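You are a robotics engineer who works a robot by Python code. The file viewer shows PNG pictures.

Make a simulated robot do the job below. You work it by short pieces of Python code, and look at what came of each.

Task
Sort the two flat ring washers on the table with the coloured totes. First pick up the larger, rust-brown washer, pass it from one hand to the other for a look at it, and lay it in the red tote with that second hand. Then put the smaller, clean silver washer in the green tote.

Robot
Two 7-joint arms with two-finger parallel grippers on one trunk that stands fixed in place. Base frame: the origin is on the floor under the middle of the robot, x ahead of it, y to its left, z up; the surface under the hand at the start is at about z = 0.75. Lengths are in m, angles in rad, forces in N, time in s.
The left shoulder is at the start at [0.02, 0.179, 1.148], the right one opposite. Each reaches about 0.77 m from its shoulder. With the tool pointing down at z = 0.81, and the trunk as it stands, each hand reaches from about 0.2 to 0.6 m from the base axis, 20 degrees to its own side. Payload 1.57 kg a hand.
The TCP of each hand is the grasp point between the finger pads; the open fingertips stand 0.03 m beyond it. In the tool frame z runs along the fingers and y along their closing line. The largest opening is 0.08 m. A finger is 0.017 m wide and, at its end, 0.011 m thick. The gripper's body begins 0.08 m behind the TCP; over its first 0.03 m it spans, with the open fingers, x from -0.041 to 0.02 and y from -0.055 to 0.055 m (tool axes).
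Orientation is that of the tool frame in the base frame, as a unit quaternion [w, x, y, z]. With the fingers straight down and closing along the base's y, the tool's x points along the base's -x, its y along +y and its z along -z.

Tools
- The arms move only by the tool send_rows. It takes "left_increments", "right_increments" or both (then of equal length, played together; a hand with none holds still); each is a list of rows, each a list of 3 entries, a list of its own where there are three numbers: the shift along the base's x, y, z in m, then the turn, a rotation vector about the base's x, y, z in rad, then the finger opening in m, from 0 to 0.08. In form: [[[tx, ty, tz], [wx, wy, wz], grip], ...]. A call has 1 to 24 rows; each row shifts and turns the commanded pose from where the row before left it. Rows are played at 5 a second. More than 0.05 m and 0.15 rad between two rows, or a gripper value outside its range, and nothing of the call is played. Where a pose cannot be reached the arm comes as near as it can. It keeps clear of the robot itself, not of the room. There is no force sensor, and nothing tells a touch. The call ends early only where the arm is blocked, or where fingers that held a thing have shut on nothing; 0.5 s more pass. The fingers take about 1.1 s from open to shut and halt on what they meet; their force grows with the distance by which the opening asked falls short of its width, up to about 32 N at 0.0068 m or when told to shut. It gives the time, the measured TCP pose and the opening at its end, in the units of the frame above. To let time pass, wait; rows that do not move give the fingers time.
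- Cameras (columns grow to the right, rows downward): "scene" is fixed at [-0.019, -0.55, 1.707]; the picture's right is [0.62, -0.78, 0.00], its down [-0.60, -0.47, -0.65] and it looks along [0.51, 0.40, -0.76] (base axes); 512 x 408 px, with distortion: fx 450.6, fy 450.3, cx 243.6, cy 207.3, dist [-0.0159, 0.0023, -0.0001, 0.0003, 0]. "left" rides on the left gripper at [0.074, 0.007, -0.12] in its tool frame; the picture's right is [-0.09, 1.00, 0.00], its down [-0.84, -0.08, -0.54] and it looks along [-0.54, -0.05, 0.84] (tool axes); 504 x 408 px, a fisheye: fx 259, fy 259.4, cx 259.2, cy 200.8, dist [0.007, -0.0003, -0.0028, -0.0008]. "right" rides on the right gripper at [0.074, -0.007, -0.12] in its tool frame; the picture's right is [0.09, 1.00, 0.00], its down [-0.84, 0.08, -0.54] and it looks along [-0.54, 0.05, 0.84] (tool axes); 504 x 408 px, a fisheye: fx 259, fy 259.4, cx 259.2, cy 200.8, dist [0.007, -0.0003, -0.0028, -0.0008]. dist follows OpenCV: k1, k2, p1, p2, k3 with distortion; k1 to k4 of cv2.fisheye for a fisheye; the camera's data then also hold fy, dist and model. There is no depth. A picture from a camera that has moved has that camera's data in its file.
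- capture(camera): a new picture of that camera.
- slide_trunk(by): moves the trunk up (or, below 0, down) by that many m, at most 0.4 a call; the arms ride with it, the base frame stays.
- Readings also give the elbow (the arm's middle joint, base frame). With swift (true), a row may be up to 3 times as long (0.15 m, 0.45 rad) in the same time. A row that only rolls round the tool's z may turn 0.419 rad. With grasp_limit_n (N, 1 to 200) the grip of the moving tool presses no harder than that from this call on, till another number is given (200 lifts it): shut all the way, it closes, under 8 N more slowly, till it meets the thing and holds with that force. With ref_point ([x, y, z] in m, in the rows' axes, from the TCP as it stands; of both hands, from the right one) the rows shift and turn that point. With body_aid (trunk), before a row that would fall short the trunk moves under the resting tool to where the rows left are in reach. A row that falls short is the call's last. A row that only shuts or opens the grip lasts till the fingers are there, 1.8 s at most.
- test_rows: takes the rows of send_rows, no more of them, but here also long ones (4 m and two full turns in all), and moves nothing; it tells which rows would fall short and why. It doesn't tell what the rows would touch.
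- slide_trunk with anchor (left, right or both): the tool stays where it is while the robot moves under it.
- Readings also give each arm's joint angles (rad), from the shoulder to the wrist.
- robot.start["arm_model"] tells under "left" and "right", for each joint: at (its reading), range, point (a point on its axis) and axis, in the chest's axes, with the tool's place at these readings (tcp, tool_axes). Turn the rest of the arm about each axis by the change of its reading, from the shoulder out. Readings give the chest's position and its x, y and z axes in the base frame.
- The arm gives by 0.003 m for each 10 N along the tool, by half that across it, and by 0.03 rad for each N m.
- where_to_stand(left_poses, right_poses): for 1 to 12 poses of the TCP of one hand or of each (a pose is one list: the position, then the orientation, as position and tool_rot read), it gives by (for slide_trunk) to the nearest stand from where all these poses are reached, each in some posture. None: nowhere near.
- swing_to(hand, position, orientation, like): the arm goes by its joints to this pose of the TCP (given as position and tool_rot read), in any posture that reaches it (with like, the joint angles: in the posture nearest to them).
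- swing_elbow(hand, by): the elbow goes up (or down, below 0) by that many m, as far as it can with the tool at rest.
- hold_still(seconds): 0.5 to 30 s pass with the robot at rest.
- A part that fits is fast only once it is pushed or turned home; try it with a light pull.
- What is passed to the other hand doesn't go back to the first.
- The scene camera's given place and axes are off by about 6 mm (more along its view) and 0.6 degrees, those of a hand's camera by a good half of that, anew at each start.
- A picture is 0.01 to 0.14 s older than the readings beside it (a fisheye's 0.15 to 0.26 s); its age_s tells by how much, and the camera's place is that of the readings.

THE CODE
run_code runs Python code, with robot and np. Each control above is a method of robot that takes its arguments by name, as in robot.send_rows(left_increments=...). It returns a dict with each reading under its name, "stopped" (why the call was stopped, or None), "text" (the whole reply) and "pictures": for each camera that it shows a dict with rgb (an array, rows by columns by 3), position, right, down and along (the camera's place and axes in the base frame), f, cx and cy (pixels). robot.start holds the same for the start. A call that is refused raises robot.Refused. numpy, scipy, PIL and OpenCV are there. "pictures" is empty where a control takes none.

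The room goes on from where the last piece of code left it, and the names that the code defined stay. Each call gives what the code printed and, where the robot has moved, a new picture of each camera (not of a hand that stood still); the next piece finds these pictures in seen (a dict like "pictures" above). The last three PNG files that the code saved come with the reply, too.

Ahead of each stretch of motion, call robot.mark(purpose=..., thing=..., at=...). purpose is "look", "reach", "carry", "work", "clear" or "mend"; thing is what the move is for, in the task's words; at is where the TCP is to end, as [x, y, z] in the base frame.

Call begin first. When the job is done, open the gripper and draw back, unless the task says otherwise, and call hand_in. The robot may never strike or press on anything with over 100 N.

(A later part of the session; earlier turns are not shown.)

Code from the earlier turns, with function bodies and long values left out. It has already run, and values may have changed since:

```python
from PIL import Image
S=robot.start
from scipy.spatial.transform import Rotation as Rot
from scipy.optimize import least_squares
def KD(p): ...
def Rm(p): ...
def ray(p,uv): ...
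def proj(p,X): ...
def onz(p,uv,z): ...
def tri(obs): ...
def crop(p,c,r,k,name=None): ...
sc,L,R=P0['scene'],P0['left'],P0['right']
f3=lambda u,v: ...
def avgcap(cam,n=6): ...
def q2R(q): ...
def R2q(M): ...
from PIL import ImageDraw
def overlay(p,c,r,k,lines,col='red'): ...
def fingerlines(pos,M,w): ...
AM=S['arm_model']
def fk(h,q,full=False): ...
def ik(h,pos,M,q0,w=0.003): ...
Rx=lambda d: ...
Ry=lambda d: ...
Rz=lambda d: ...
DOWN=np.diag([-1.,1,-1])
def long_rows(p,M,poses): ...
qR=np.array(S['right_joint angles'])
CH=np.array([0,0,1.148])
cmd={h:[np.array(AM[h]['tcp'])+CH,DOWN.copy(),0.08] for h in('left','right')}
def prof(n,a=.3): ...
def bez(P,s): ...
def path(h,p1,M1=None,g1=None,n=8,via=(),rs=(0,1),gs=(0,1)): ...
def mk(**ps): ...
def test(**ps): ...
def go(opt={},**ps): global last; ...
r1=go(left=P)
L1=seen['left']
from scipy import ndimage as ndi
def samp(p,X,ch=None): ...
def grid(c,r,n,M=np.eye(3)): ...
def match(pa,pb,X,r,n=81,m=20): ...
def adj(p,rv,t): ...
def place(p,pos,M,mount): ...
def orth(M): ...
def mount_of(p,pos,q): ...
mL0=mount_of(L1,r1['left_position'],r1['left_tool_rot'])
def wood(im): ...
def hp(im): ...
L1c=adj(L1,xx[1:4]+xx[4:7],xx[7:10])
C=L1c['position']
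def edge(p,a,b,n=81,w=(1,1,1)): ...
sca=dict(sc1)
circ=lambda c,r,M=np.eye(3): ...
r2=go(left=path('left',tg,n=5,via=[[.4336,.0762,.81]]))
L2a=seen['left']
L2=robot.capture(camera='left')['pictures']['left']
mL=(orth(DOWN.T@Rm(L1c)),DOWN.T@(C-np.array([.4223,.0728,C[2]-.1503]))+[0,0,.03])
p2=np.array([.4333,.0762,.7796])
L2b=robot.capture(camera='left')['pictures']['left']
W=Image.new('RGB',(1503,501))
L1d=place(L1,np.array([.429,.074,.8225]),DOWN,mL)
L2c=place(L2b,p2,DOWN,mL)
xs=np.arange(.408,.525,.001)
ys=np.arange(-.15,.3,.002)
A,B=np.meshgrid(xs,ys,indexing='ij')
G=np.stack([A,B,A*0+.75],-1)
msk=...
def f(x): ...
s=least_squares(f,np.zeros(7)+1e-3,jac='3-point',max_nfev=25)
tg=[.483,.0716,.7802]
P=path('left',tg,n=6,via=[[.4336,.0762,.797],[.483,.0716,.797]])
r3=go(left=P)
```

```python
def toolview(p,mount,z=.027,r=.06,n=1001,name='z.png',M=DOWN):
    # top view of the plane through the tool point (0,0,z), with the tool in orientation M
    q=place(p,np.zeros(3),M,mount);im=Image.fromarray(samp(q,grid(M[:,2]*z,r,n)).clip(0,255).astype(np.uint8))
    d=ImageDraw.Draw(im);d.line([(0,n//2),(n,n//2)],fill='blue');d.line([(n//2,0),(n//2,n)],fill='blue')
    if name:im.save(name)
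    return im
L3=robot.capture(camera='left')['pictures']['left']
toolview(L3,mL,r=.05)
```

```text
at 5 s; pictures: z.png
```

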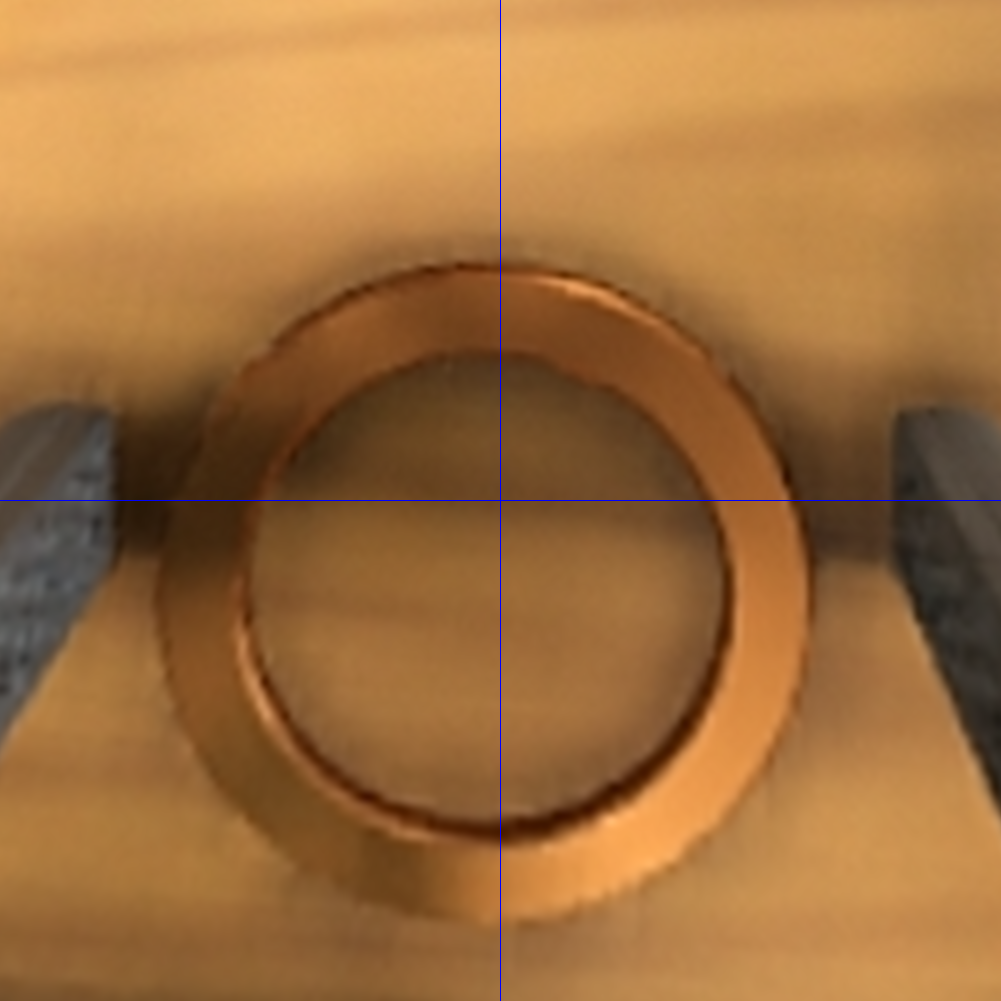

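```python
p3=cmd['left'][0];L3c=place(L3,p3,DOWN,mL)
msk=ndi.binary_erosion(wood(samp(L1d,G))&wood(samp(L3c,G))&(np.hypot(A-.433,B-.076)>.042)&(np.hypot(A-.488,B-.072)>.06),iterations=5)
def f(x):
    b=adj(L3c,x[1:4]*.01,x[4:7]*.01);G=np.stack([A,B,A*0+.75+x[0]*.01],-1)
    u,v=hp(samp(L1d,G)),hp(samp(b,G))
    return np.r_[(u/u.std()-v/v.std())*.4,x[0]/.02,x[1:4]/.3,x[4:7]/.3]
s=least_squares(f,np.zeros(7)+1e-3,jac='3-point',max_nfev=25)
print(s.x*.01,(s.fun[:msk.sum()]/.4).std(),fk('left',r3['left_joint angles'])[0])
print(r3['pictures'].keys(),r2['pictures'].keys())
W=Image.new('RGB',(1503,1002))
for i,p in enumerate((L1d,L2c,L3c)):
    W.paste(Image.fromarray(samp(p,grid([.47,.072,.75],.08,501)).clip(0,255).astype(np.uint8)),(501*i,0))
for i,p in enumerate((r3['pictures'].get('left',L3),seen['left'],robot.capture(camera='left')['pictures']['left'])):
    W.paste(toolview(p,mL,n=501,name=None),(501*i,501))
W.save('z.png')
```

```text
[-0.0001 -0.0017  0.0015  0.0005 -0.0045  0.001   0.0011] 0.34629269220530384 [0.4818 0.0711 0.7808]
dict_keys([]) dict_keys([])
at 5 s; pictures: z.png
```

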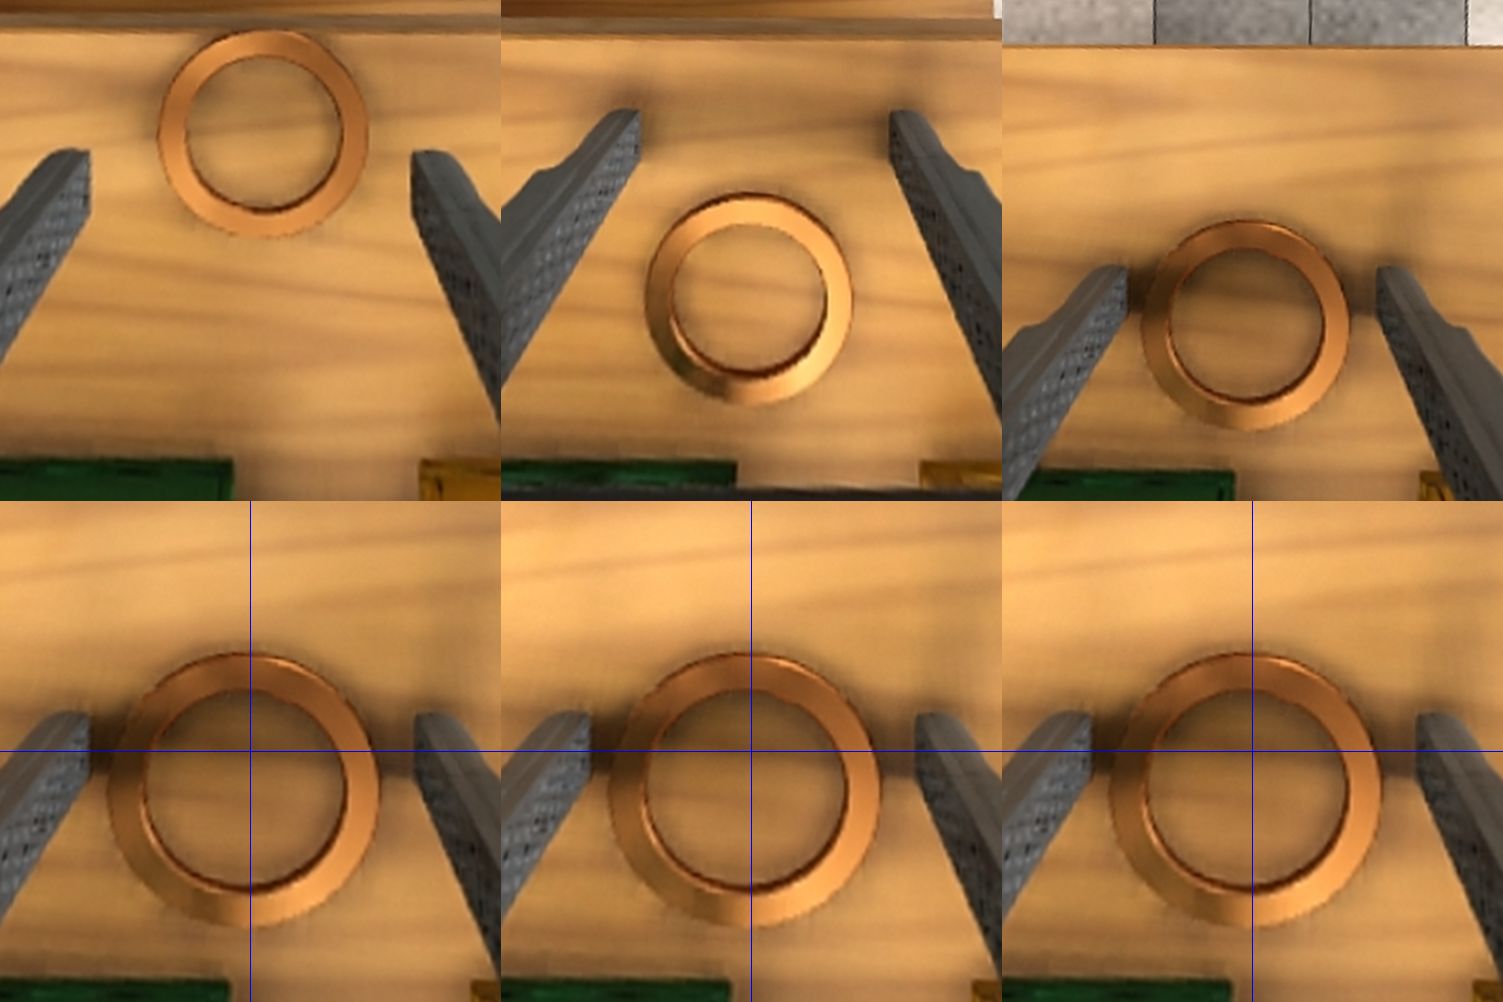

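```python
tg=[.4922,.0702,.7800]
robot.mark(purpose='mend',thing='rust-brown washer',at=tg)
P=[(np.array([.487,.071,.7825]),DOWN,.08),(np.array([.4922,.0702,.782]),DOWN,.08),(np.array(tg),DOWN,.08)]
r4=go(left=P)
toolview(robot.capture(camera='left')['pictures']['left'],mL,r=.05)
```

```text
left 3 max step 0.0053 0.0
left cmd [0.4922 0.0702 0.78  ] err [-0.0008  0.0004 -0.0002] [ 0.     0.002 -0.002]
None clock: 6.3
left_position: [0.4914, 0.0706, 0.7798]
left_tool_rot: [-0.001, 0.001, 1.0, 0.0]
left_grip_width: 0.0797
left_joint angles: [1.312, 0.3, -1.696, 1.087, -1.7, 1.279, -2.321]
left_elbow: [0.2964, 0.2385, 1.0689]
right_position: [0.4437, -0.3499, 1.1534]
right_tool_rot: [0.001, 0.0, 1.0, 0.0]
right_grip_width: 0.0801
right_joint angles: [2.072, 0.876, -1.623, 1.11, -1.424, 2.011, -2.883]
right_elbow: [0.2028, -0.3872, 1.2471]
left joints allow a turn about the tool's z of: [0.698, -5.411]
trunk travel left (down, up): [-0.201, 0.369]
chest position: [0.0, 0.0002, 1.1479]
chest axes: [[1.0, 0.0, 0.0001], [0.0, 1.0, 0.0], [-0.0001, 0.0, 1.0]]
at 6 s; pictures: scene, left, z.png
```

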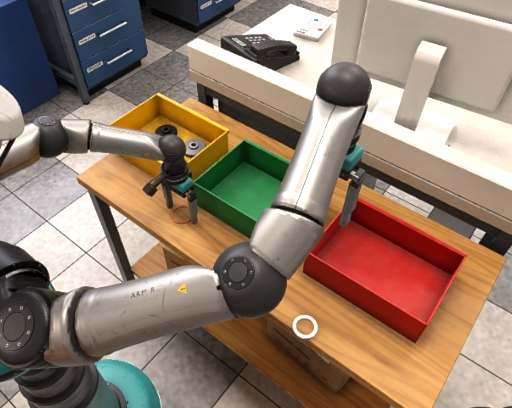

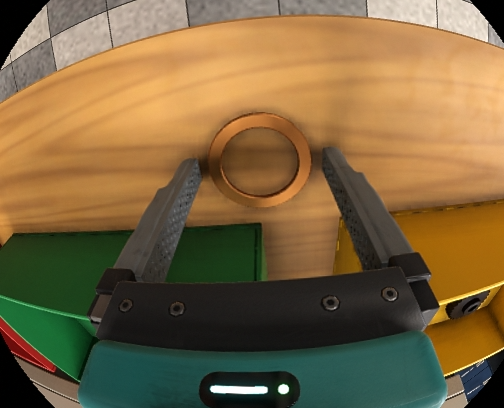

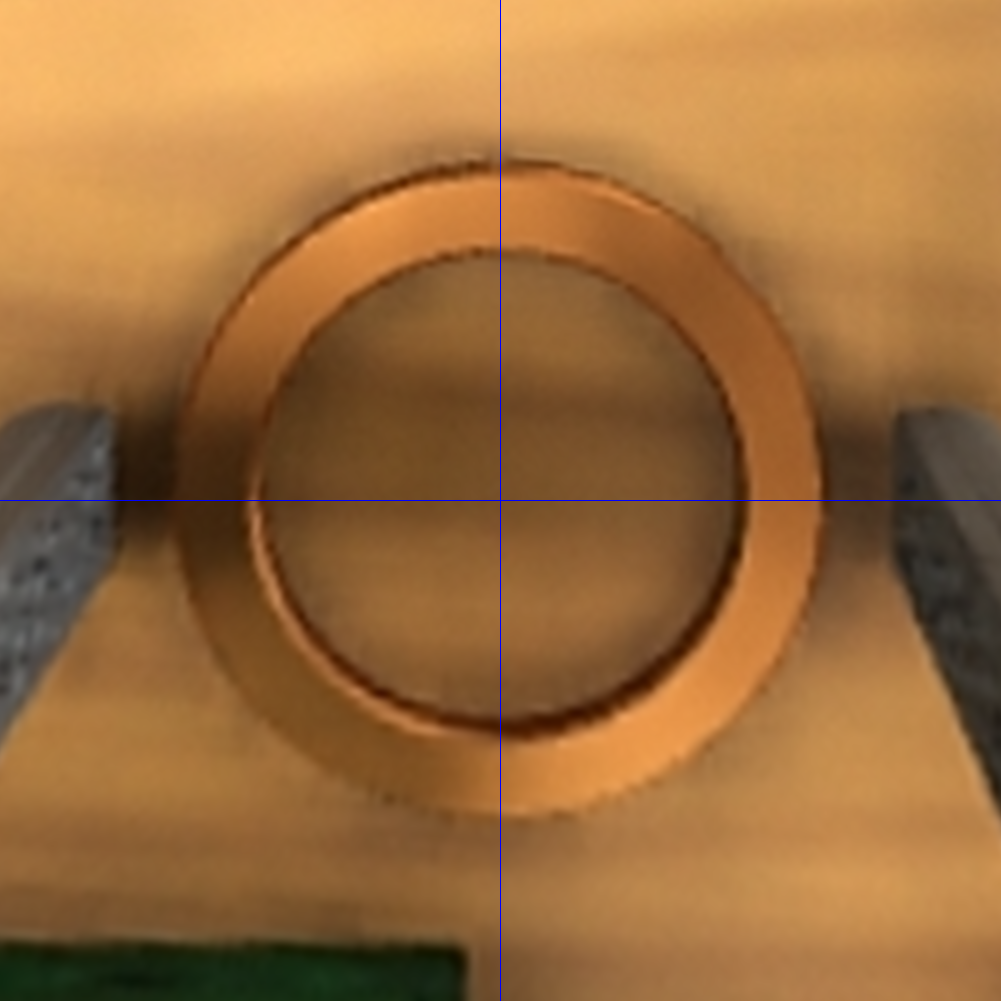

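```python
robot.mark(purpose='reach',thing='rust-brown washer',at=tg)
r5=go({'grasp_limit_n':18},left=[(cmd['left'][0],DOWN,0.0)])
toolview(robot.capture(camera='left')['pictures']['left'],mL,r=.05)
```

```text
left 1 max step 0.0 0.0
left cmd [0.4922 0.0702 0.78  ] err [-0.0008  0.0002 -0.0002] [ 0.     0.    -0.002]
None clock: 7.5
left_position: [0.4914, 0.0704, 0.7798]
left_tool_rot: [0.0, 0.001, 1.0, 0.0]
left_grip_width: 0.0666
left_joint angles: [1.312, 0.3, -1.698, 1.087, -1.7, 1.279, -2.32]
left_elbow: [0.2964, 0.2385, 1.0689]
right_position: [0.4437, -0.35, 1.1533]
right_tool_rot: [0.001, 0.0, 1.0, 0.0]
right_grip_width: 0.0801
right_joint angles: [2.072, 0.876, -1.623, 1.11, -1.424, 2.011, -2.883]
right_elbow: [0.2028, -0.3872, 1.2471]
left joints allow a turn about the tool's z of: [0.698, -5.411]
trunk travel left (down, up): [-0.201, 0.369]
chest position: [0.0001, 0.0002, 1.1479]
chest axes: [[1.0, 0.0, 0.0], [0.0, 1.0, 0.0], [0.0, 0.0, 1.0]]
at 8 s; pictures: scene, left, z.png
```

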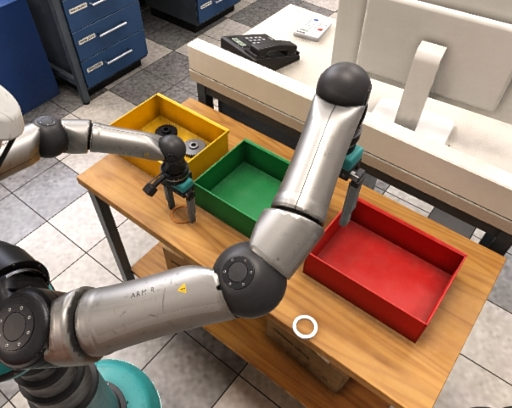

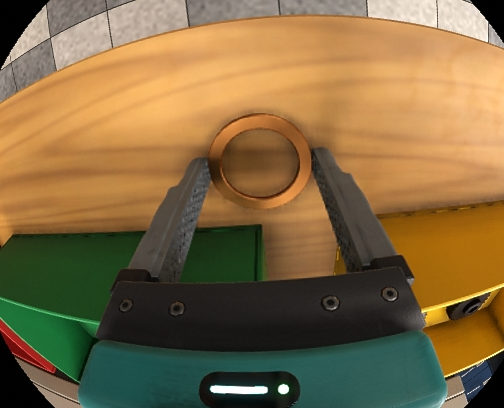

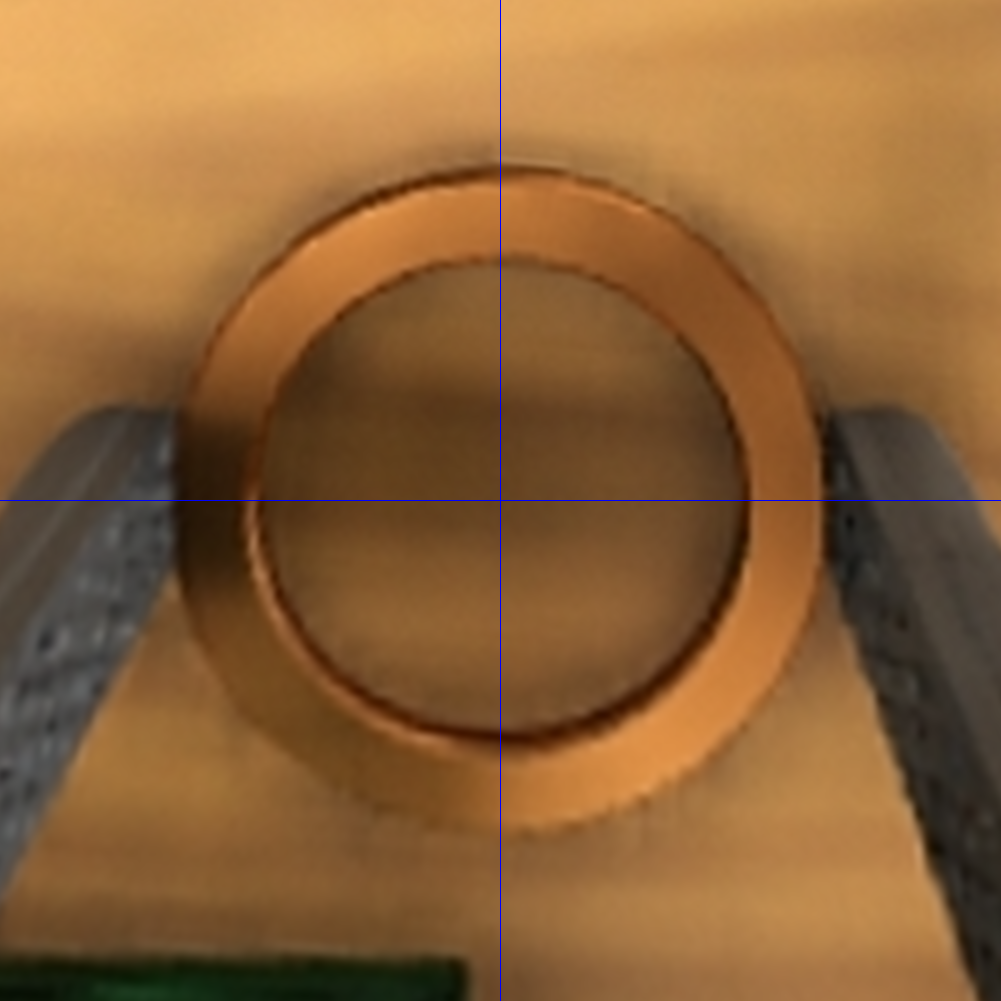

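```python
H=np.array([.46,-.08,.97])
MLh=Rx(-78)@DOWN;nH=-MLh[:,2]
MRh=Rx(-13)@Ry(90)@Rx(90)@DOWN
pLh=H-MLh[:,2]*.028;pRpre=H-MRh[:,2]*(.026+.05)
PL=path('left',pLh,MLh,0.0,n=20,via=[[.485,.07,.95]],rs=(.12,1))
PR=path('right',pRpre,MRh,.08,n=20,via=[[.45,-.27,1.02]])
test(left=PL,right=PR)
def sim(h,P,q):
    for p,M,g in P:
        q,e=ik(h,p,M,q);print(p,q.round(2),round(e,3),fk(h,q,1)[2][3].round(2))
    return q
sim('left',PL[::2]+PL[-1:],np.array(last['left_joint angles']));print()
qq=sim('right',PR[::2]+PR[-1:],np.array(last['right_joint angles']))
Mred=Rz(-20)@Ry(-25)@DOWN
for x,y in((.60,-.375),(.61,-.385),(.62,-.385)):
    pp=np.array([x,y,.758])-Mred[:,2]*.026
    print(ik('right',pp,Mred,qR),robot.where_to_stand(right_poses=[list(map(float,pp))+R2q(Mred)])['text'])
```

```text
left 20 max step 0.0183 0.11
right 20 max step 0.0189 0.141
every row is in reach
[0.4921 0.0702 0.7815] [ 1.31  0.3  -1.7   1.08 -1.7   1.28 -2.32] 0.0 [0.3  0.24 1.07]
[0.4916 0.07   0.7937] [ 1.34  0.31 -1.69  1.12 -1.69  1.3  -2.31] 0.0 [0.3  0.24 1.08]
[0.4903 0.0685 0.818 ] [ 1.37  0.36 -1.66  1.19 -1.66  1.32 -2.3 ] 0.0 [0.3  0.26 1.09]
[0.4878 0.0632 0.8525] [ 1.36  0.49 -1.55  1.3  -1.54  1.26 -2.37] 0.0 [0.28 0.29 1.09]
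[0.4843 0.0528 0.8873] [ 1.33  0.58 -1.43  1.36 -1.41  1.21 -2.45] 0.0 [0.27 0.32 1.09]
[0.4797 0.0359 0.9192] [ 1.27  0.64 -1.32  1.4  -1.27  1.15 -2.52] 0.0 [0.26 0.33 1.08]
[0.4738 0.0118 0.9458] [ 1.19  0.65 -1.21  1.43 -1.13  1.07 -2.6 ] 0.0 [0.25 0.33 1.06]
[ 0.4674 -0.0172  0.9642] [ 1.08  0.63 -1.12  1.45 -1.02  0.99 -2.7 ] 0.0 [0.25 0.33 1.04]
[ 0.4627 -0.0396  0.9726] [ 0.99  0.58 -1.05  1.45 -0.94  0.93 -2.78] 0.0 [0.24 0.32 1.02]
[ 0.4603 -0.0512  0.9755] [ 0.95  0.55 -1.01  1.44 -0.91  0.91 -2.83] 0.0 [0.24 0.31 1.01]
[ 0.46   -0.0526  0.9758] [ 0.94  0.55 -1.01  1.44 -0.9   0.91 -2.84] 0.0 [0.24 0.31 1.01]

[ 0.444  -0.3496  1.153 ] [ 2.1   0.87 -1.69  1.1  -1.38  1.99 -2.88] 0.0 [ 0.2  -0.38  1.25]
[ 0.4445 -0.343   1.1423] [ 2.08  0.85 -1.71  1.06 -1.32  1.99 -2.83] 0.0 [ 0.21 -0.38  1.25]
[ 0.4455 -0.329   1.1213] [ 2.03  0.82 -1.74  0.97 -1.2   1.99 -2.73] 0.0 [ 0.22 -0.37  1.24]
[ 0.4473 -0.3071  1.0925] [ 1.92  0.79 -1.74  0.86 -1.05  1.99 -2.57] 0.0 [ 0.23 -0.37  1.22]
[ 0.4493 -0.2818  1.0645] [ 1.8   0.78 -1.71  0.8  -0.88  1.96 -2.39] 0.0 [ 0.24 -0.36  1.2 ]
[ 0.4516 -0.2537  1.0392] [ 1.69  0.8  -1.68  0.81 -0.7   1.87 -2.2 ] 0.0 [ 0.24 -0.37  1.17]
[ 0.4541 -0.2229  1.0175] [ 1.57  0.85 -1.66  0.91 -0.53  1.72 -2.02] 0.0 [ 0.23 -0.38  1.15]
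[ 0.4568 -0.1909  1.0005] [ 1.46  0.91 -1.64  1.05 -0.37  1.52 -1.88] 0.0 [ 0.22 -0.39  1.12]
[ 0.4588 -0.1676  0.9913] [ 1.39  0.95 -1.63  1.17 -0.26  1.35 -1.81] 0.0 [ 0.21 -0.4   1.11]
[ 0.4599 -0.1556  0.9875] [ 1.35  0.97 -1.62  1.23 -0.21  1.26 -1.78] 0.0 [ 0.2  -0.4   1.11]
[ 0.46   -0.1541  0.9871] [ 1.35  0.97 -1.62  1.24 -0.2   1.25 -1.78] 0.0 [ 0.2  -0.4   1.11]
(array([ 1.2802,  0.6592, -1.7251,  0.7497, -1.739 ,  0.7937, -2.557 ]), np.float64(2.193226092010255e-05)) by: -0.2
(array([ 1.2667,  0.5814, -1.7029,  0.559 , -1.639 ,  0.7893, -2.7152]), np.float64(3.583933872519843e-05)) by: -0.2
(array([ 1.2469,  0.4275, -1.6581,  0.2456, -1.5157,  0.8015, -2.9373]), np.float64(0.0005777377819829205)) by: None
at 8 s; pictures: scene
```

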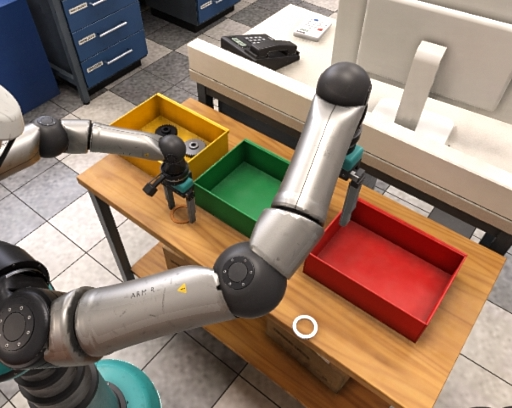

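```python
def tpose(c,yaw,lean):
    M=Rz(yaw)@Ry(-lean)@DOWN;pp=np.array(c)-M[:,2]*.026
    rows=long_rows(cmd['right'][0],cmd['right'][1],[(pp+[-.02,0,.14],M,.08),(pp,M,.08)])
    print(c,yaw,lean,ik('right',pp,M,qR)[0].round(2),robot.where_to_stand(right_poses=[list(map(float,pp))+R2q(M)])['text'],'|',robot.test_rows(right_increments=rows)['text'])
for lean in(20,25,30,35):
    for c in([.595,-.37,.758],[.61,-.38,.758]):tpose(c,-18,lean)
for lean in(10,15,20,25):
    for c in([.585,-.14,.758],[.60,-.14,.758]):tpose(c,0,lean)
# totes from the calibrated left view
L0c=place(L,np.array([.4595,.0536,1.1263]),DOWN,mL)
for k,uv,z in[('green NL bot',(812,381),.75),('green NR bot',(406,432),.75),('red NL bot',(336,447),.75),('green NL top',(818,427),.835),('green NR top',(352,486),.835),('red NL top',(279,494),.835)]:print(k,onz(L0c,f3(*uv),z))
for k,uv,z in[('green NR bot',(932,420),.75),('red NL bot',(846,409),.75),('red NR bot',(440,386),.75),('red NL top',(855,456),.835),('red NR top',(390,428),.835),('green NR top',(954,465),.835)]:print(k,onz(R,f3(*uv),z))
```

```text
[0.595, -0.37, 0.758] -18 20 [ 1.28  0.59 -1.7   0.61 -1.61  0.88 -2.75] by: -0.1 | every row is in reach
[0.61, -0.38, 0.758] -18 20 [ 1.25  0.44 -1.58  0.27 -1.56  0.9  -2.98] by: None | right hand would fall short: row 2 (row 2: joint 7 at its end (1 is at the shoulder); short by 0.011 m and 0.0 rad; the last pose is in reach with the trunk moved by -0.05 m; with body_aid the robot looks for a place from which the rows are in reach)
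[0.595, -0.37, 0.758] -18 25 [ 1.28  0.69 -1.73  0.82 -1.76  0.79 -2.55] by: -0.2 | every row is in reach
[0.61, -0.38, 0.758] -18 25 [ 1.27  0.59 -1.7   0.59 -1.64  0.79 -2.74] by: -0.2 | every row is in reach
[0.595, -0.37, 0.758] -18 30 [ 1.26  0.76 -1.72  0.97 -1.95  0.72 -2.36] by: -0.2 | every row is in reach
[0.61, -0.38, 0.758] -18 30 [ 1.26  0.69 -1.72  0.8  -1.82  0.7  -2.51] by: -0.2 | every row is in reach
[0.595, -0.37, 0.758] -18 35 [ 1.21  0.81 -1.67  1.08 -2.17  0.69 -2.19] by: -0.2 | every row is in reach
[0.61, -0.38, 0.758] -18 35 [ 1.22  0.75 -1.69  0.93 -2.05  0.64 -2.31] by: -0.2 | every row is in reach
[0.585, -0.14, 0.758] 0 10 [ 1.32  0.24 -1.72  0.65 -1.64  1.1  -2.68] by: -0.1 | every row is in reach
[0.6, -0.14, 0.758] 0 10 [ 1.3   0.05 -1.7   0.24 -1.54  1.1  -2.92] by: None | every row is in reach
[0.585, -0.14, 0.758] 0 15 [ 1.32  0.34 -1.73  0.88 -1.76  1.02 -2.51] by: -0.1 | every row is in reach
[0.6, -0.14, 0.758] 0 15 [ 1.32  0.26 -1.72  0.71 -1.7   1.01 -2.62] by: -0.1 | every row is in reach
[0.585, -0.14, 0.758] 0 20 [ 1.31  0.42 -1.72  1.04 -1.91  0.97 -2.37] by: -0.1 | every row is in reach
[0.6, -0.14, 0.758] 0 20 [ 1.31  0.36 -1.73  0.91 -1.85  0.95 -2.45] by: -0.1 | every row is in reach
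[0.585, -0.14, 0.758] 0 25 [ 1.28  0.48 -1.7   1.16 -2.08  0.93 -2.24] by: -0.2 | every row is in reach
[0.6, -0.14, 0.758] 0 25 [ 1.29  0.42 -1.71  1.05 -2.02  0.9  -2.31] by: -0.2 | every row is in reach
green NL bot [0.5391 0.0662 0.75  ]
green NR bot [ 0.5379 -0.2276  0.75  ]
red NL bot [ 0.5392 -0.2924  0.75  ]
green NL top [0.541  0.0665 0.835 ]
green NR top [ 0.5417 -0.2296  0.835 ]
red NL top [ 0.5381 -0.2913  0.835 ]
green NR bot [ 0.5399 -0.229   0.75  ]
red NL bot [ 0.5388 -0.2917  0.75  ]
red NR bot [ 0.539  -0.5892  0.75  ]
red NL top [ 0.5407 -0.2927  0.835 ]
red NR top [ 0.5403 -0.5901  0.835 ]
green NR top [ 0.5397 -0.2305  0.835 ]
at 8 s; pictures: scene
```

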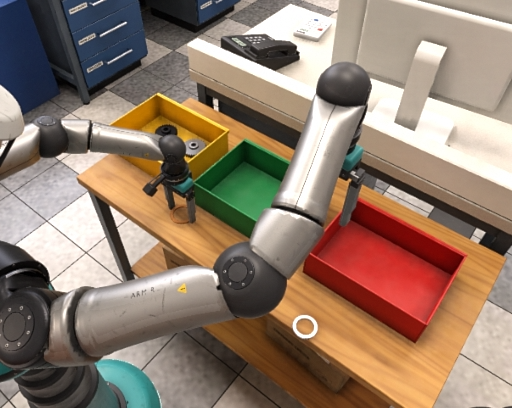

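```python
def box(x,y,z,st=.004):
    return np.stack(np.meshgrid(*[np.linspace(a,b,max(2,int(abs(b-a)/st)+1)) for a,b in(x,y,z)]),-1).reshape(-1,3)
def gpts(w):
    o=[box((-.041,.02),(-.058,.058),(-.13,-.08),.008),box((.055,.095),(-.028,.014),(-.15,-.108),.008)]
    for s in(-1,1):
        o+=[box((-.0085,.0085),(s*w/2,s*(w/2+.012)),(0,.03)),box((-.0085,.0085),(s*w/2,s*(w/2+.018)),(-.07,0)),box((-.014,.014),(s*w/2,s*(w/2+.024)),(-.09,-.068))]
    return np.vstack(o)
RED=(.539,.761,-.59,-.292);GREEN=(.539,.761,-.23,.066)
def clear(pp,M,w,T):
    X=gpts(w)@M.T+pp;x0,x1,y0,y1=T;t=.004;d=[]
    for lo,hi in(([x0,y0],[x0+t,y1]),([x0,y0],[x1,y0+t]),([x0,y1-t],[x1,y1])):
        lo=np.r_[lo,.75];hi=np.r_[hi,.836];d.append(np.linalg.norm(np.maximum(0,np.maximum(lo-X,X-hi)),axis=1).min())
    return min(d)
q0=np.array([1.28,.65,-1.72,.75,-1.7,.8,-2.6])
for dz in(0,.12):
  for lean in(15,20,25,30):
    best=None
    for yaw in(-8,-13,-18):
      for x in(.595,.605,.615,.625,.635,.645):
        for y in(-.375,-.385,-.395):
            M=Rz(yaw)@Ry(-lean)@DOWN;pp=np.array([x,y,.761])-M[:,2]*.026;c=clear(pp,M,.078,RED)
            if best and c<=best[0]:continue
            q,e=ik('right',pp+[0,0,dz],M,q0)
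            if e<1e-3 and q[3]>.55 and q[6]>-2.95:best=(round(c,4),yaw,x,y,q.round(2))
    print(dz,lean,best)
```

```text
0 15 None
0 20 (np.float64(0.0036), -13, 0.595, -0.375, array([ 1.27,  0.61, -1.65,  0.59, -1.59,  0.89, -2.9 ]))
0 25 (np.float64(0.0045), -8, 0.605, -0.375, array([ 1.26,  0.66, -1.65,  0.67, -1.6 ,  0.78, -2.94]))
0 30 (np.float64(0.0068), -13, 0.625, -0.385, array([ 1.24,  0.61, -1.66,  0.58, -1.64,  0.68, -2.85]))
0.12 15 (np.float64(0.0107), -13, 0.595, -0.385, array([ 1.52,  0.64, -1.64,  0.6 , -1.56,  1.22, -2.95]))
0.12 20 (np.float64(0.0161), -13, 0.615, -0.385, array([ 1.51,  0.64, -1.64,  0.61, -1.58,  1.12, -2.93]))
0.12 25 (np.float64(0.0164), -13, 0.635, -0.385, array([ 1.49,  0.62, -1.64,  0.6 , -1.61,  1.02, -2.91]))
0.12 30 (np.float64(0.0158), -8, 0.635, -0.395, array([ 1.47,  0.75, -1.64,  0.77, -1.63,  0.91, -2.94]))
at 8 s; pictures: none, as the robot has not moved
```

```python
MRh=Rx(-8)@Ry(90)@Rx(90)@DOWN
pRpre=H-MRh[:,2]*(.026+.05)
PL=path('left',pLh,MLh,0.0,n=21,via=[[.485,.07,.95]],rs=(.12,1))
PR=path('right',pRpre,MRh,.08,n=21,via=[[.45,-.27,1.02]])
test(left=PL,right=PR)
robot.mark(purpose='carry',thing='rust-brown washer',at=list(map(float,pLh)))
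r6=go(left=PL,right=PR)
```

```text
left 21 max step 0.0174 0.105
right 21 max step 0.0182 0.137
every row is in reach
left 21 max step 0.0174 0.105
right 21 max step 0.0182 0.137
left cmd [ 0.46   -0.0526  0.9758] err [0.0004 0.0009 0.0012] [0.0059 0.0028 0.0003]
right cmd [ 0.46   -0.1553  0.9806] err [ 0.0005  0.0008 -0.0004] [ 0.0025 -0.0013 -0.0049]
None clock: 12.2
left_position: [0.4604, -0.0517, 0.977]
left_tool_rot: [-0.001, -0.001, 0.779, -0.627]
left_grip_width: 0.0666
left_joint angles: [0.946, 0.55, -1.007, 1.447, -0.913, 0.913, -2.822]
left_elbow: [0.2397, 0.3155, 1.0074]
right_position: [0.4605, -0.1545, 0.9802]
right_tool_rot: [-0.463, 0.534, 0.532, 0.466]
right_grip_width: 0.0801
right_joint angles: [1.248, 0.946, -1.534, 1.187, -0.157, 1.292, -1.826]
right_elbow: [0.2056, -0.4005, 1.0831]
left joints allow a turn about the tool's z of: [0.175, -6.283]
right joints allow a turn about the tool's z of: [5.236, -1.396]
trunk travel left (down, up): [-0.201, 0.369]
chest position: [0.0008, 0.0002, 1.146]
chest axes: [[1.0, 0.0, 0.0], [0.0, 1.0, 0.0], [0.0, 0.0, 1.0]]
at 12 s; pictures: scene, right, left
```

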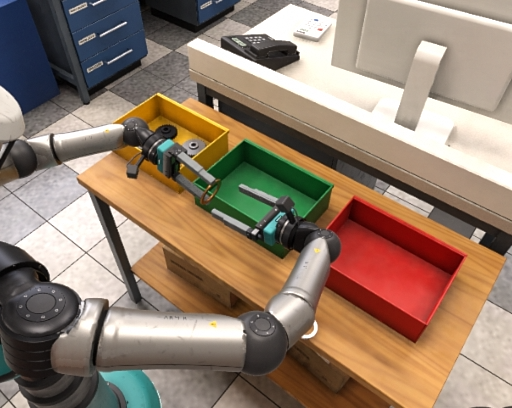

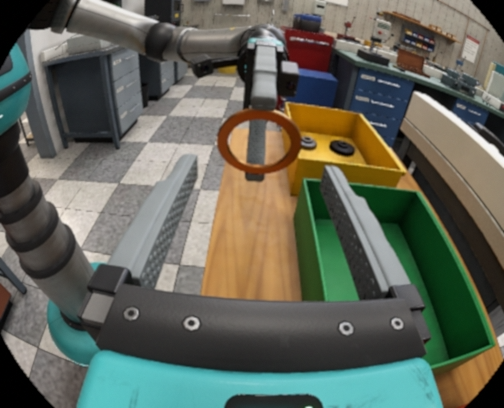

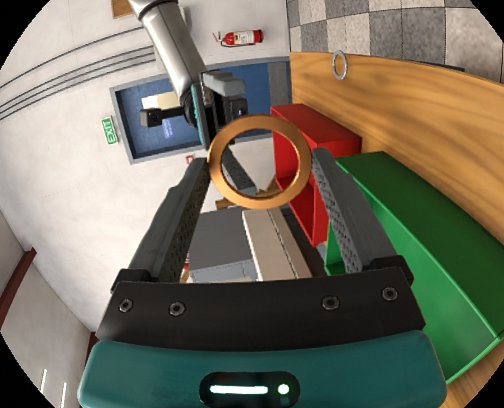

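```python
R1=seen['right'];L6=seen['left'];sc6=seen['scene']
Z3=np.zeros(3);I3=np.eye(3)
mRn=(np.diag([1,-1,1])@orth((mL0[0]+mount_of(L,S['left_position'],S['left_tool_rot'])[0])/2)@np.diag([-1,1,1]),np.array([.0738,-.0065,-.1202]))
tipsX=np.array([[.00825,-.04,.03],[-.00825,-.04,.03],[.00825,.04,.03],[-.00825,.04,.03]])
tipsU=np.array([[196.5,154.4],[197.5,177.1],[324.4,165.4],[319.5,186.8]])
known=[([.539,-.229,.75],(932,420)),([.539,-.292,.75],(846,409)),([.4336,.0762,.7535],(1315,352)),([.5405,.0662,.835],(1323,522))]
def mm(x):return (Rot.from_rotvec(x[:3]).as_matrix()@mRn[0],mRn[1]+x[3:])
def f(x):
    c=place(R,np.array(AM['right']['tcp'])+CH,DOWN,mm(x))
    return np.r_[(proj(place(R,Z3,I3,mm(x)),tipsX)-tipsU).ravel()/.5,np.concatenate([proj(c,X)[0]-f3(*u) for X,u in known])/1.,x[:3]/.006,x[3:]/.0035]
s=least_squares(f,np.zeros(6));mR=mm(s.x);print(s.x,s.fun)
def pose(h,r=None):
    r=r or last;return np.array(r[h+'_position']),q2R(r[h+'_tool_rot'])
pl,Ml=pose('left');pr,Mr=pose('right')
R1c=place(R1,pr,Mr,mR);L6c=place(L6,pl,Ml,mL)
ln=fingerlines(pr,Mr,.08)+fingerlines(pl,Ml,.0666)
overlay(R1c,(260,150),75,9,ln+[circ(pl+Ml[:,2]*.0305,r,Ml) for r in(.0325,.0245)],'lime').save('r.png')
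overlay(L6c,(240,140),85,8,ln+[circ(pl+Ml[:,2]*.027,r,Ml) for r in(.0325,.0245)],'lime').save('l.png')
overlay(sca,(222,200),45,14,ln+[circ(pl+Ml[:,2]*.0305,r,Ml) for r in(.0325,.0245)],'blue').save('s.png')
```

```text
[-0.0051  0.0031 -0.0031 -0.0031 -0.0016  0.0038] [ 0.7821 -0.6138 -0.2377  1.1641 -0.127  -1.3207 -0.6897  0.9659  0.6921
 -0.6738  0.2887 -0.2154  0.4235  1.1497 -0.1203 -0.8867 -0.8557  0.5155
 -0.5149 -0.8733 -0.4457  1.0963]
at 12 s; pictures: r.png, l.png, s.png
```

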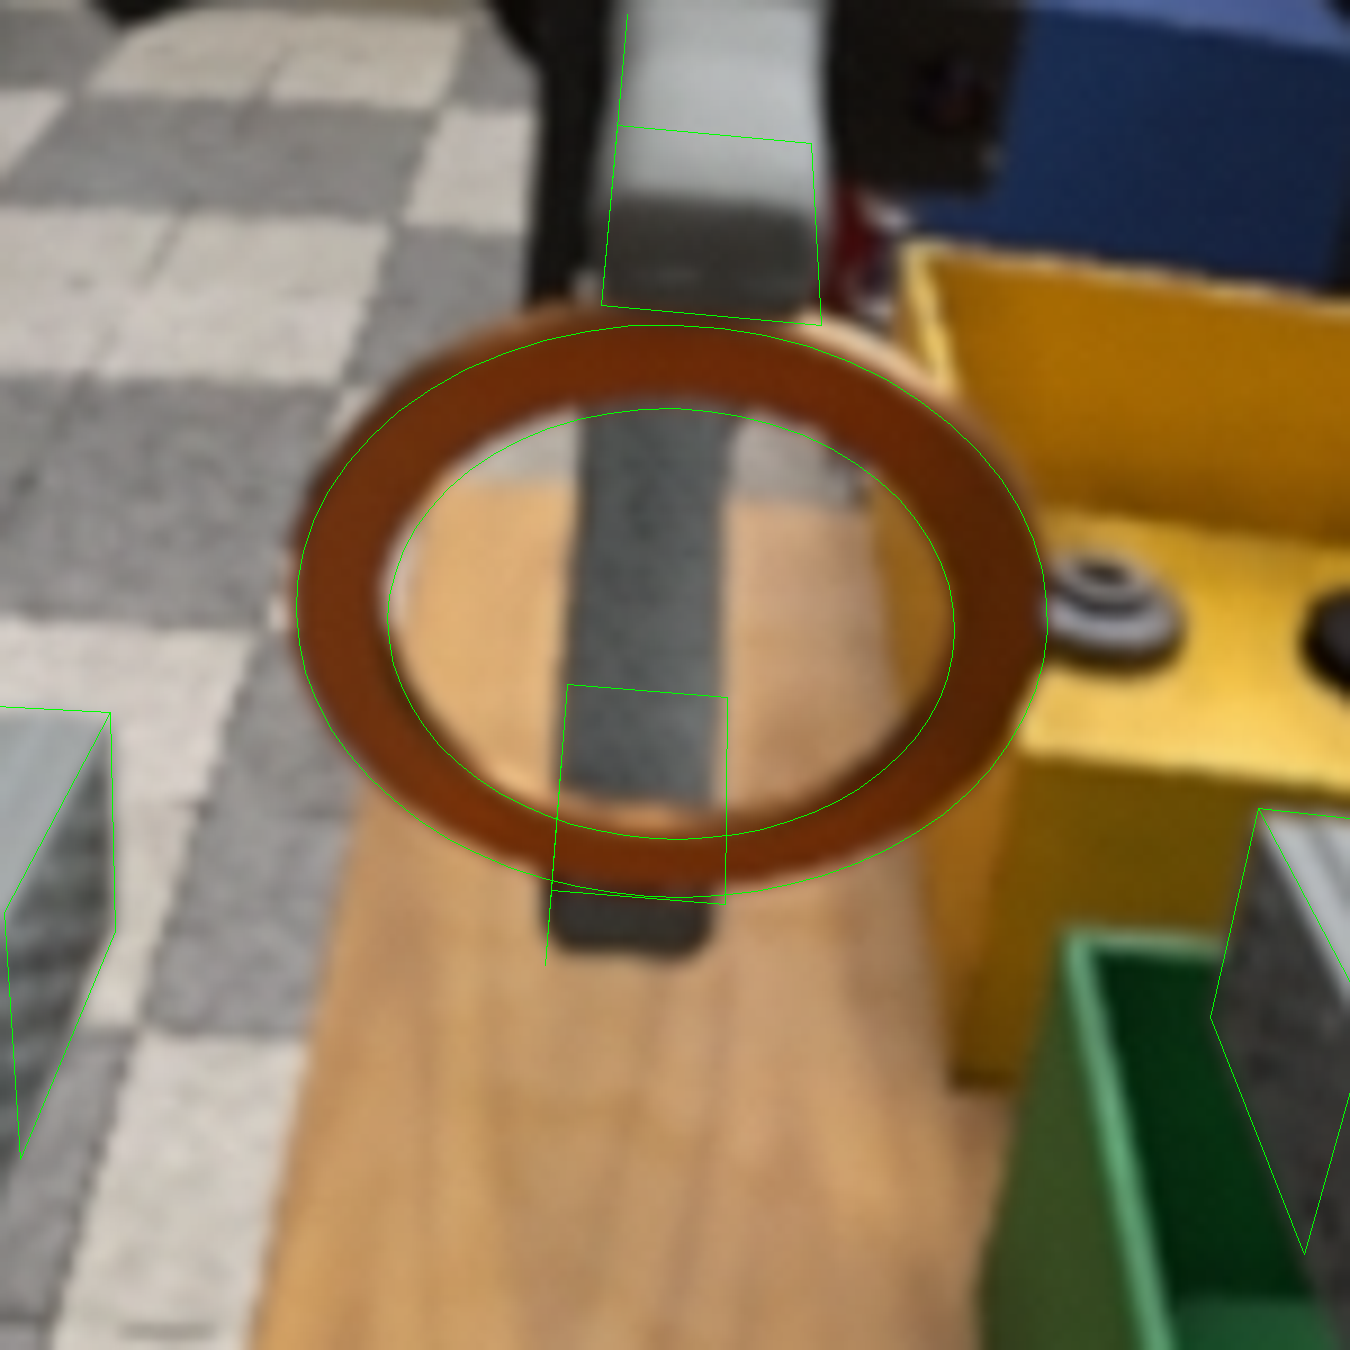

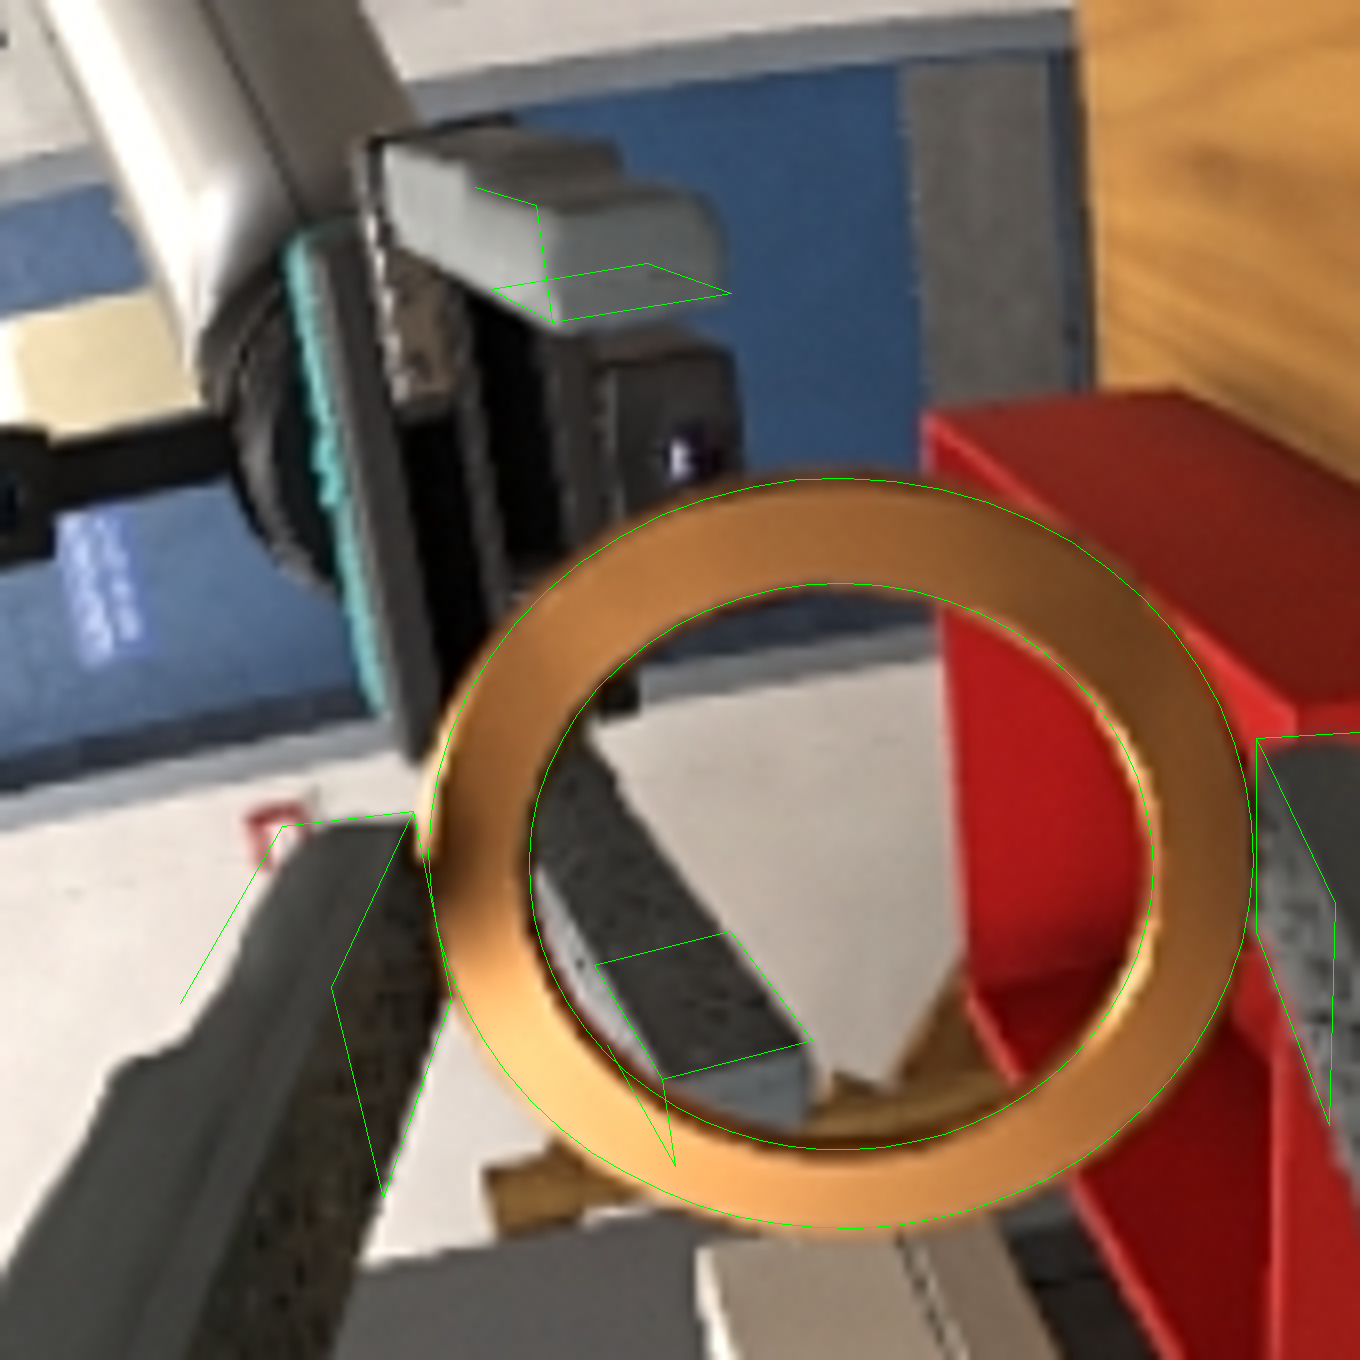

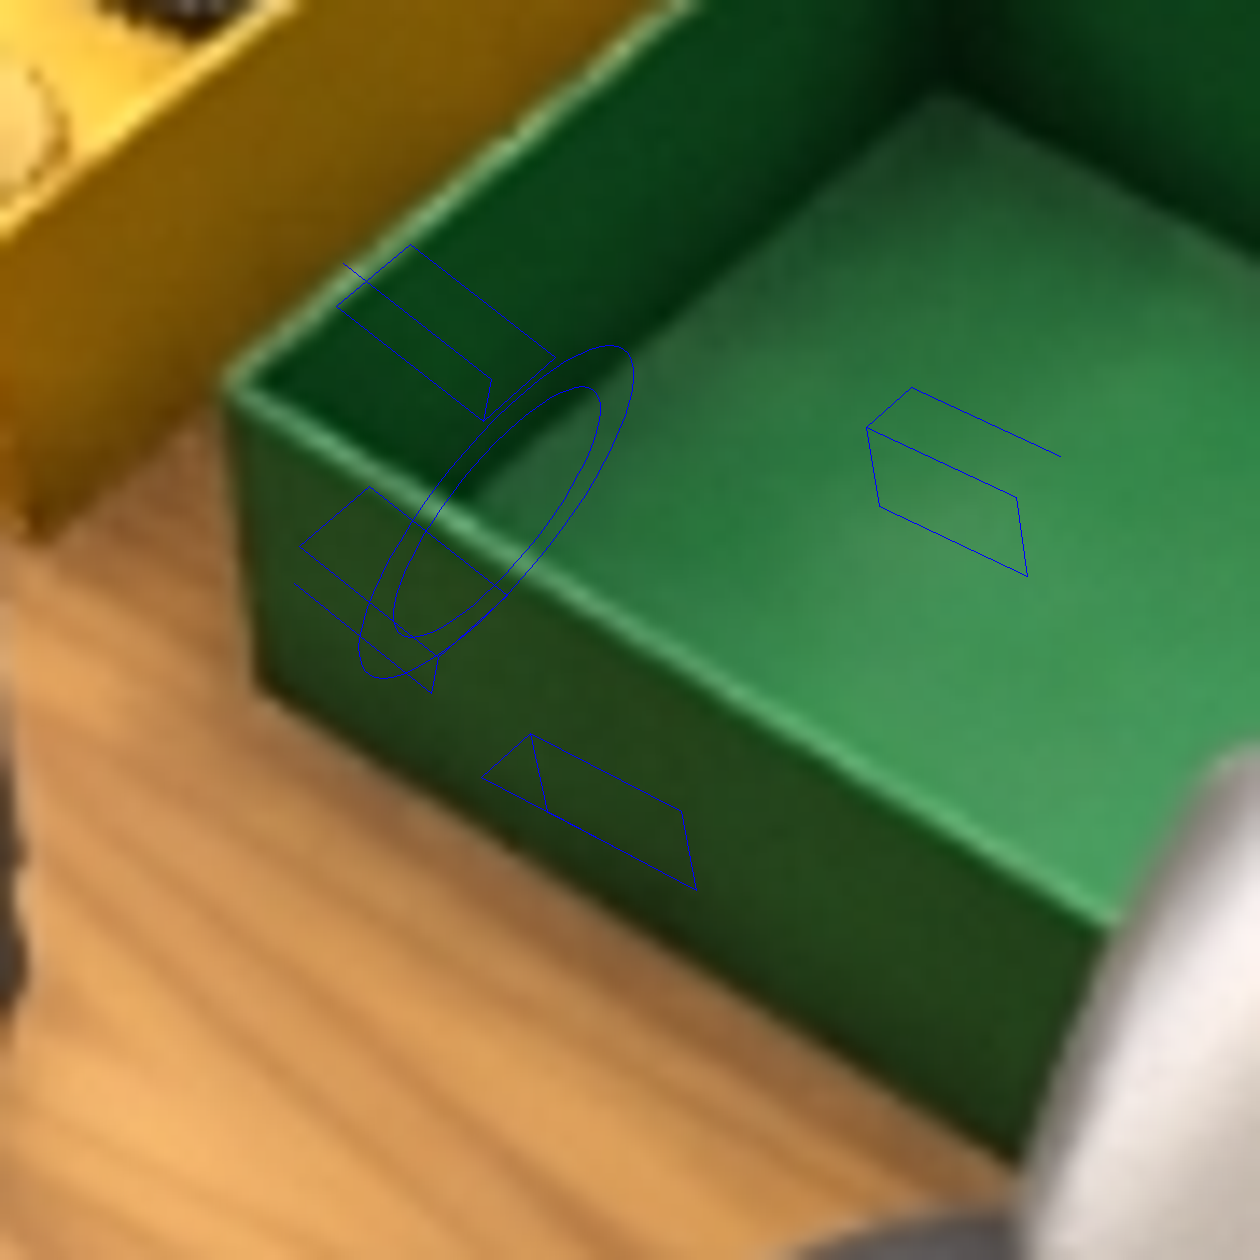

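```python
ringc=pl+Ml[:,2]*.0285+[0,0,.0005]
gR=np.array([.0015,0,.0262])
tg=cmd['right'][0]+(ringc-(pr+Mr@gR));print(tg)
robot.mark(purpose='reach',thing='rust-brown washer',at=list(map(float,tg)))
r7=go(right=path('right',tg,n=6))
pl,Ml=pose('left');pr,Mr=pose('right');print(Mr.T@(pl+Ml[:,2]*.0285-pr))
def both():
    pl,Ml=pose('left');pr,Mr=pose('right')
    Rc=place(robot.capture(camera='right')['pictures']['right'],pr,Mr,mR);Lc=place(robot.capture(camera='left')['pictures']['left'],pl,Ml,mL)
    ln=fingerlines(pr,Mr,last['right_grip_width'])+fingerlines(pl,Ml,last['left_grip_width'])
    W=Image.new('RGB',(1800,900))
    W.paste(overlay(Rc,(260,170),90,5,ln+[circ(pl+Ml[:,2]*.0305,r,Ml) for r in(.0325,.0245)],'lime'),(0,0))
    W.paste(overlay(Lc,(260,160),90,5,ln+[circ(pl+Ml[:,2]*.027,r,Ml) for r in(.0325,.0245)],'lime'),(900,0));W.save('z.png')
both()
```

```text
[ 0.4598 -0.1065  0.9739]
right 6 max step 0.0117 0.0
right cmd [ 0.4598 -0.1065  0.9739] err [-0.0002 -0.001   0.0017] [ 0.0016 -0.002   0.0001]
None clock: 13.7
left_position: [0.4605, -0.0517, 0.9769]
left_tool_rot: [-0.001, -0.001, 0.779, -0.627]
left_grip_width: 0.0666
left_joint angles: [0.948, 0.55, -1.009, 1.445, -0.913, 0.913, -2.822]
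left_elbow: [0.241, 0.3139, 1.0082]
right_position: [0.4596, -0.1075, 0.9756]
right_tool_rot: [-0.464, 0.533, 0.534, 0.465]
right_grip_width: 0.0801
right_joint angles: [1.227, 0.902, -1.522, 1.292, -0.176, 1.145, -1.808]
right_elbow: [0.2114, -0.3872, 1.0783]
right joints allow a turn about the tool's z of: [5.236, -1.396]
trunk travel left (down, up): [-0.201, 0.369]
chest position: [0.0008, 0.0002, 1.146]
chest axes: [[1.0, 0.0, 0.0], [0.0, 1.0, 0.0], [0.0, 0.0, 1.0]]
[-0.0009  0.0009  0.0284]
at 14 s; pictures: scene, right, z.png
```

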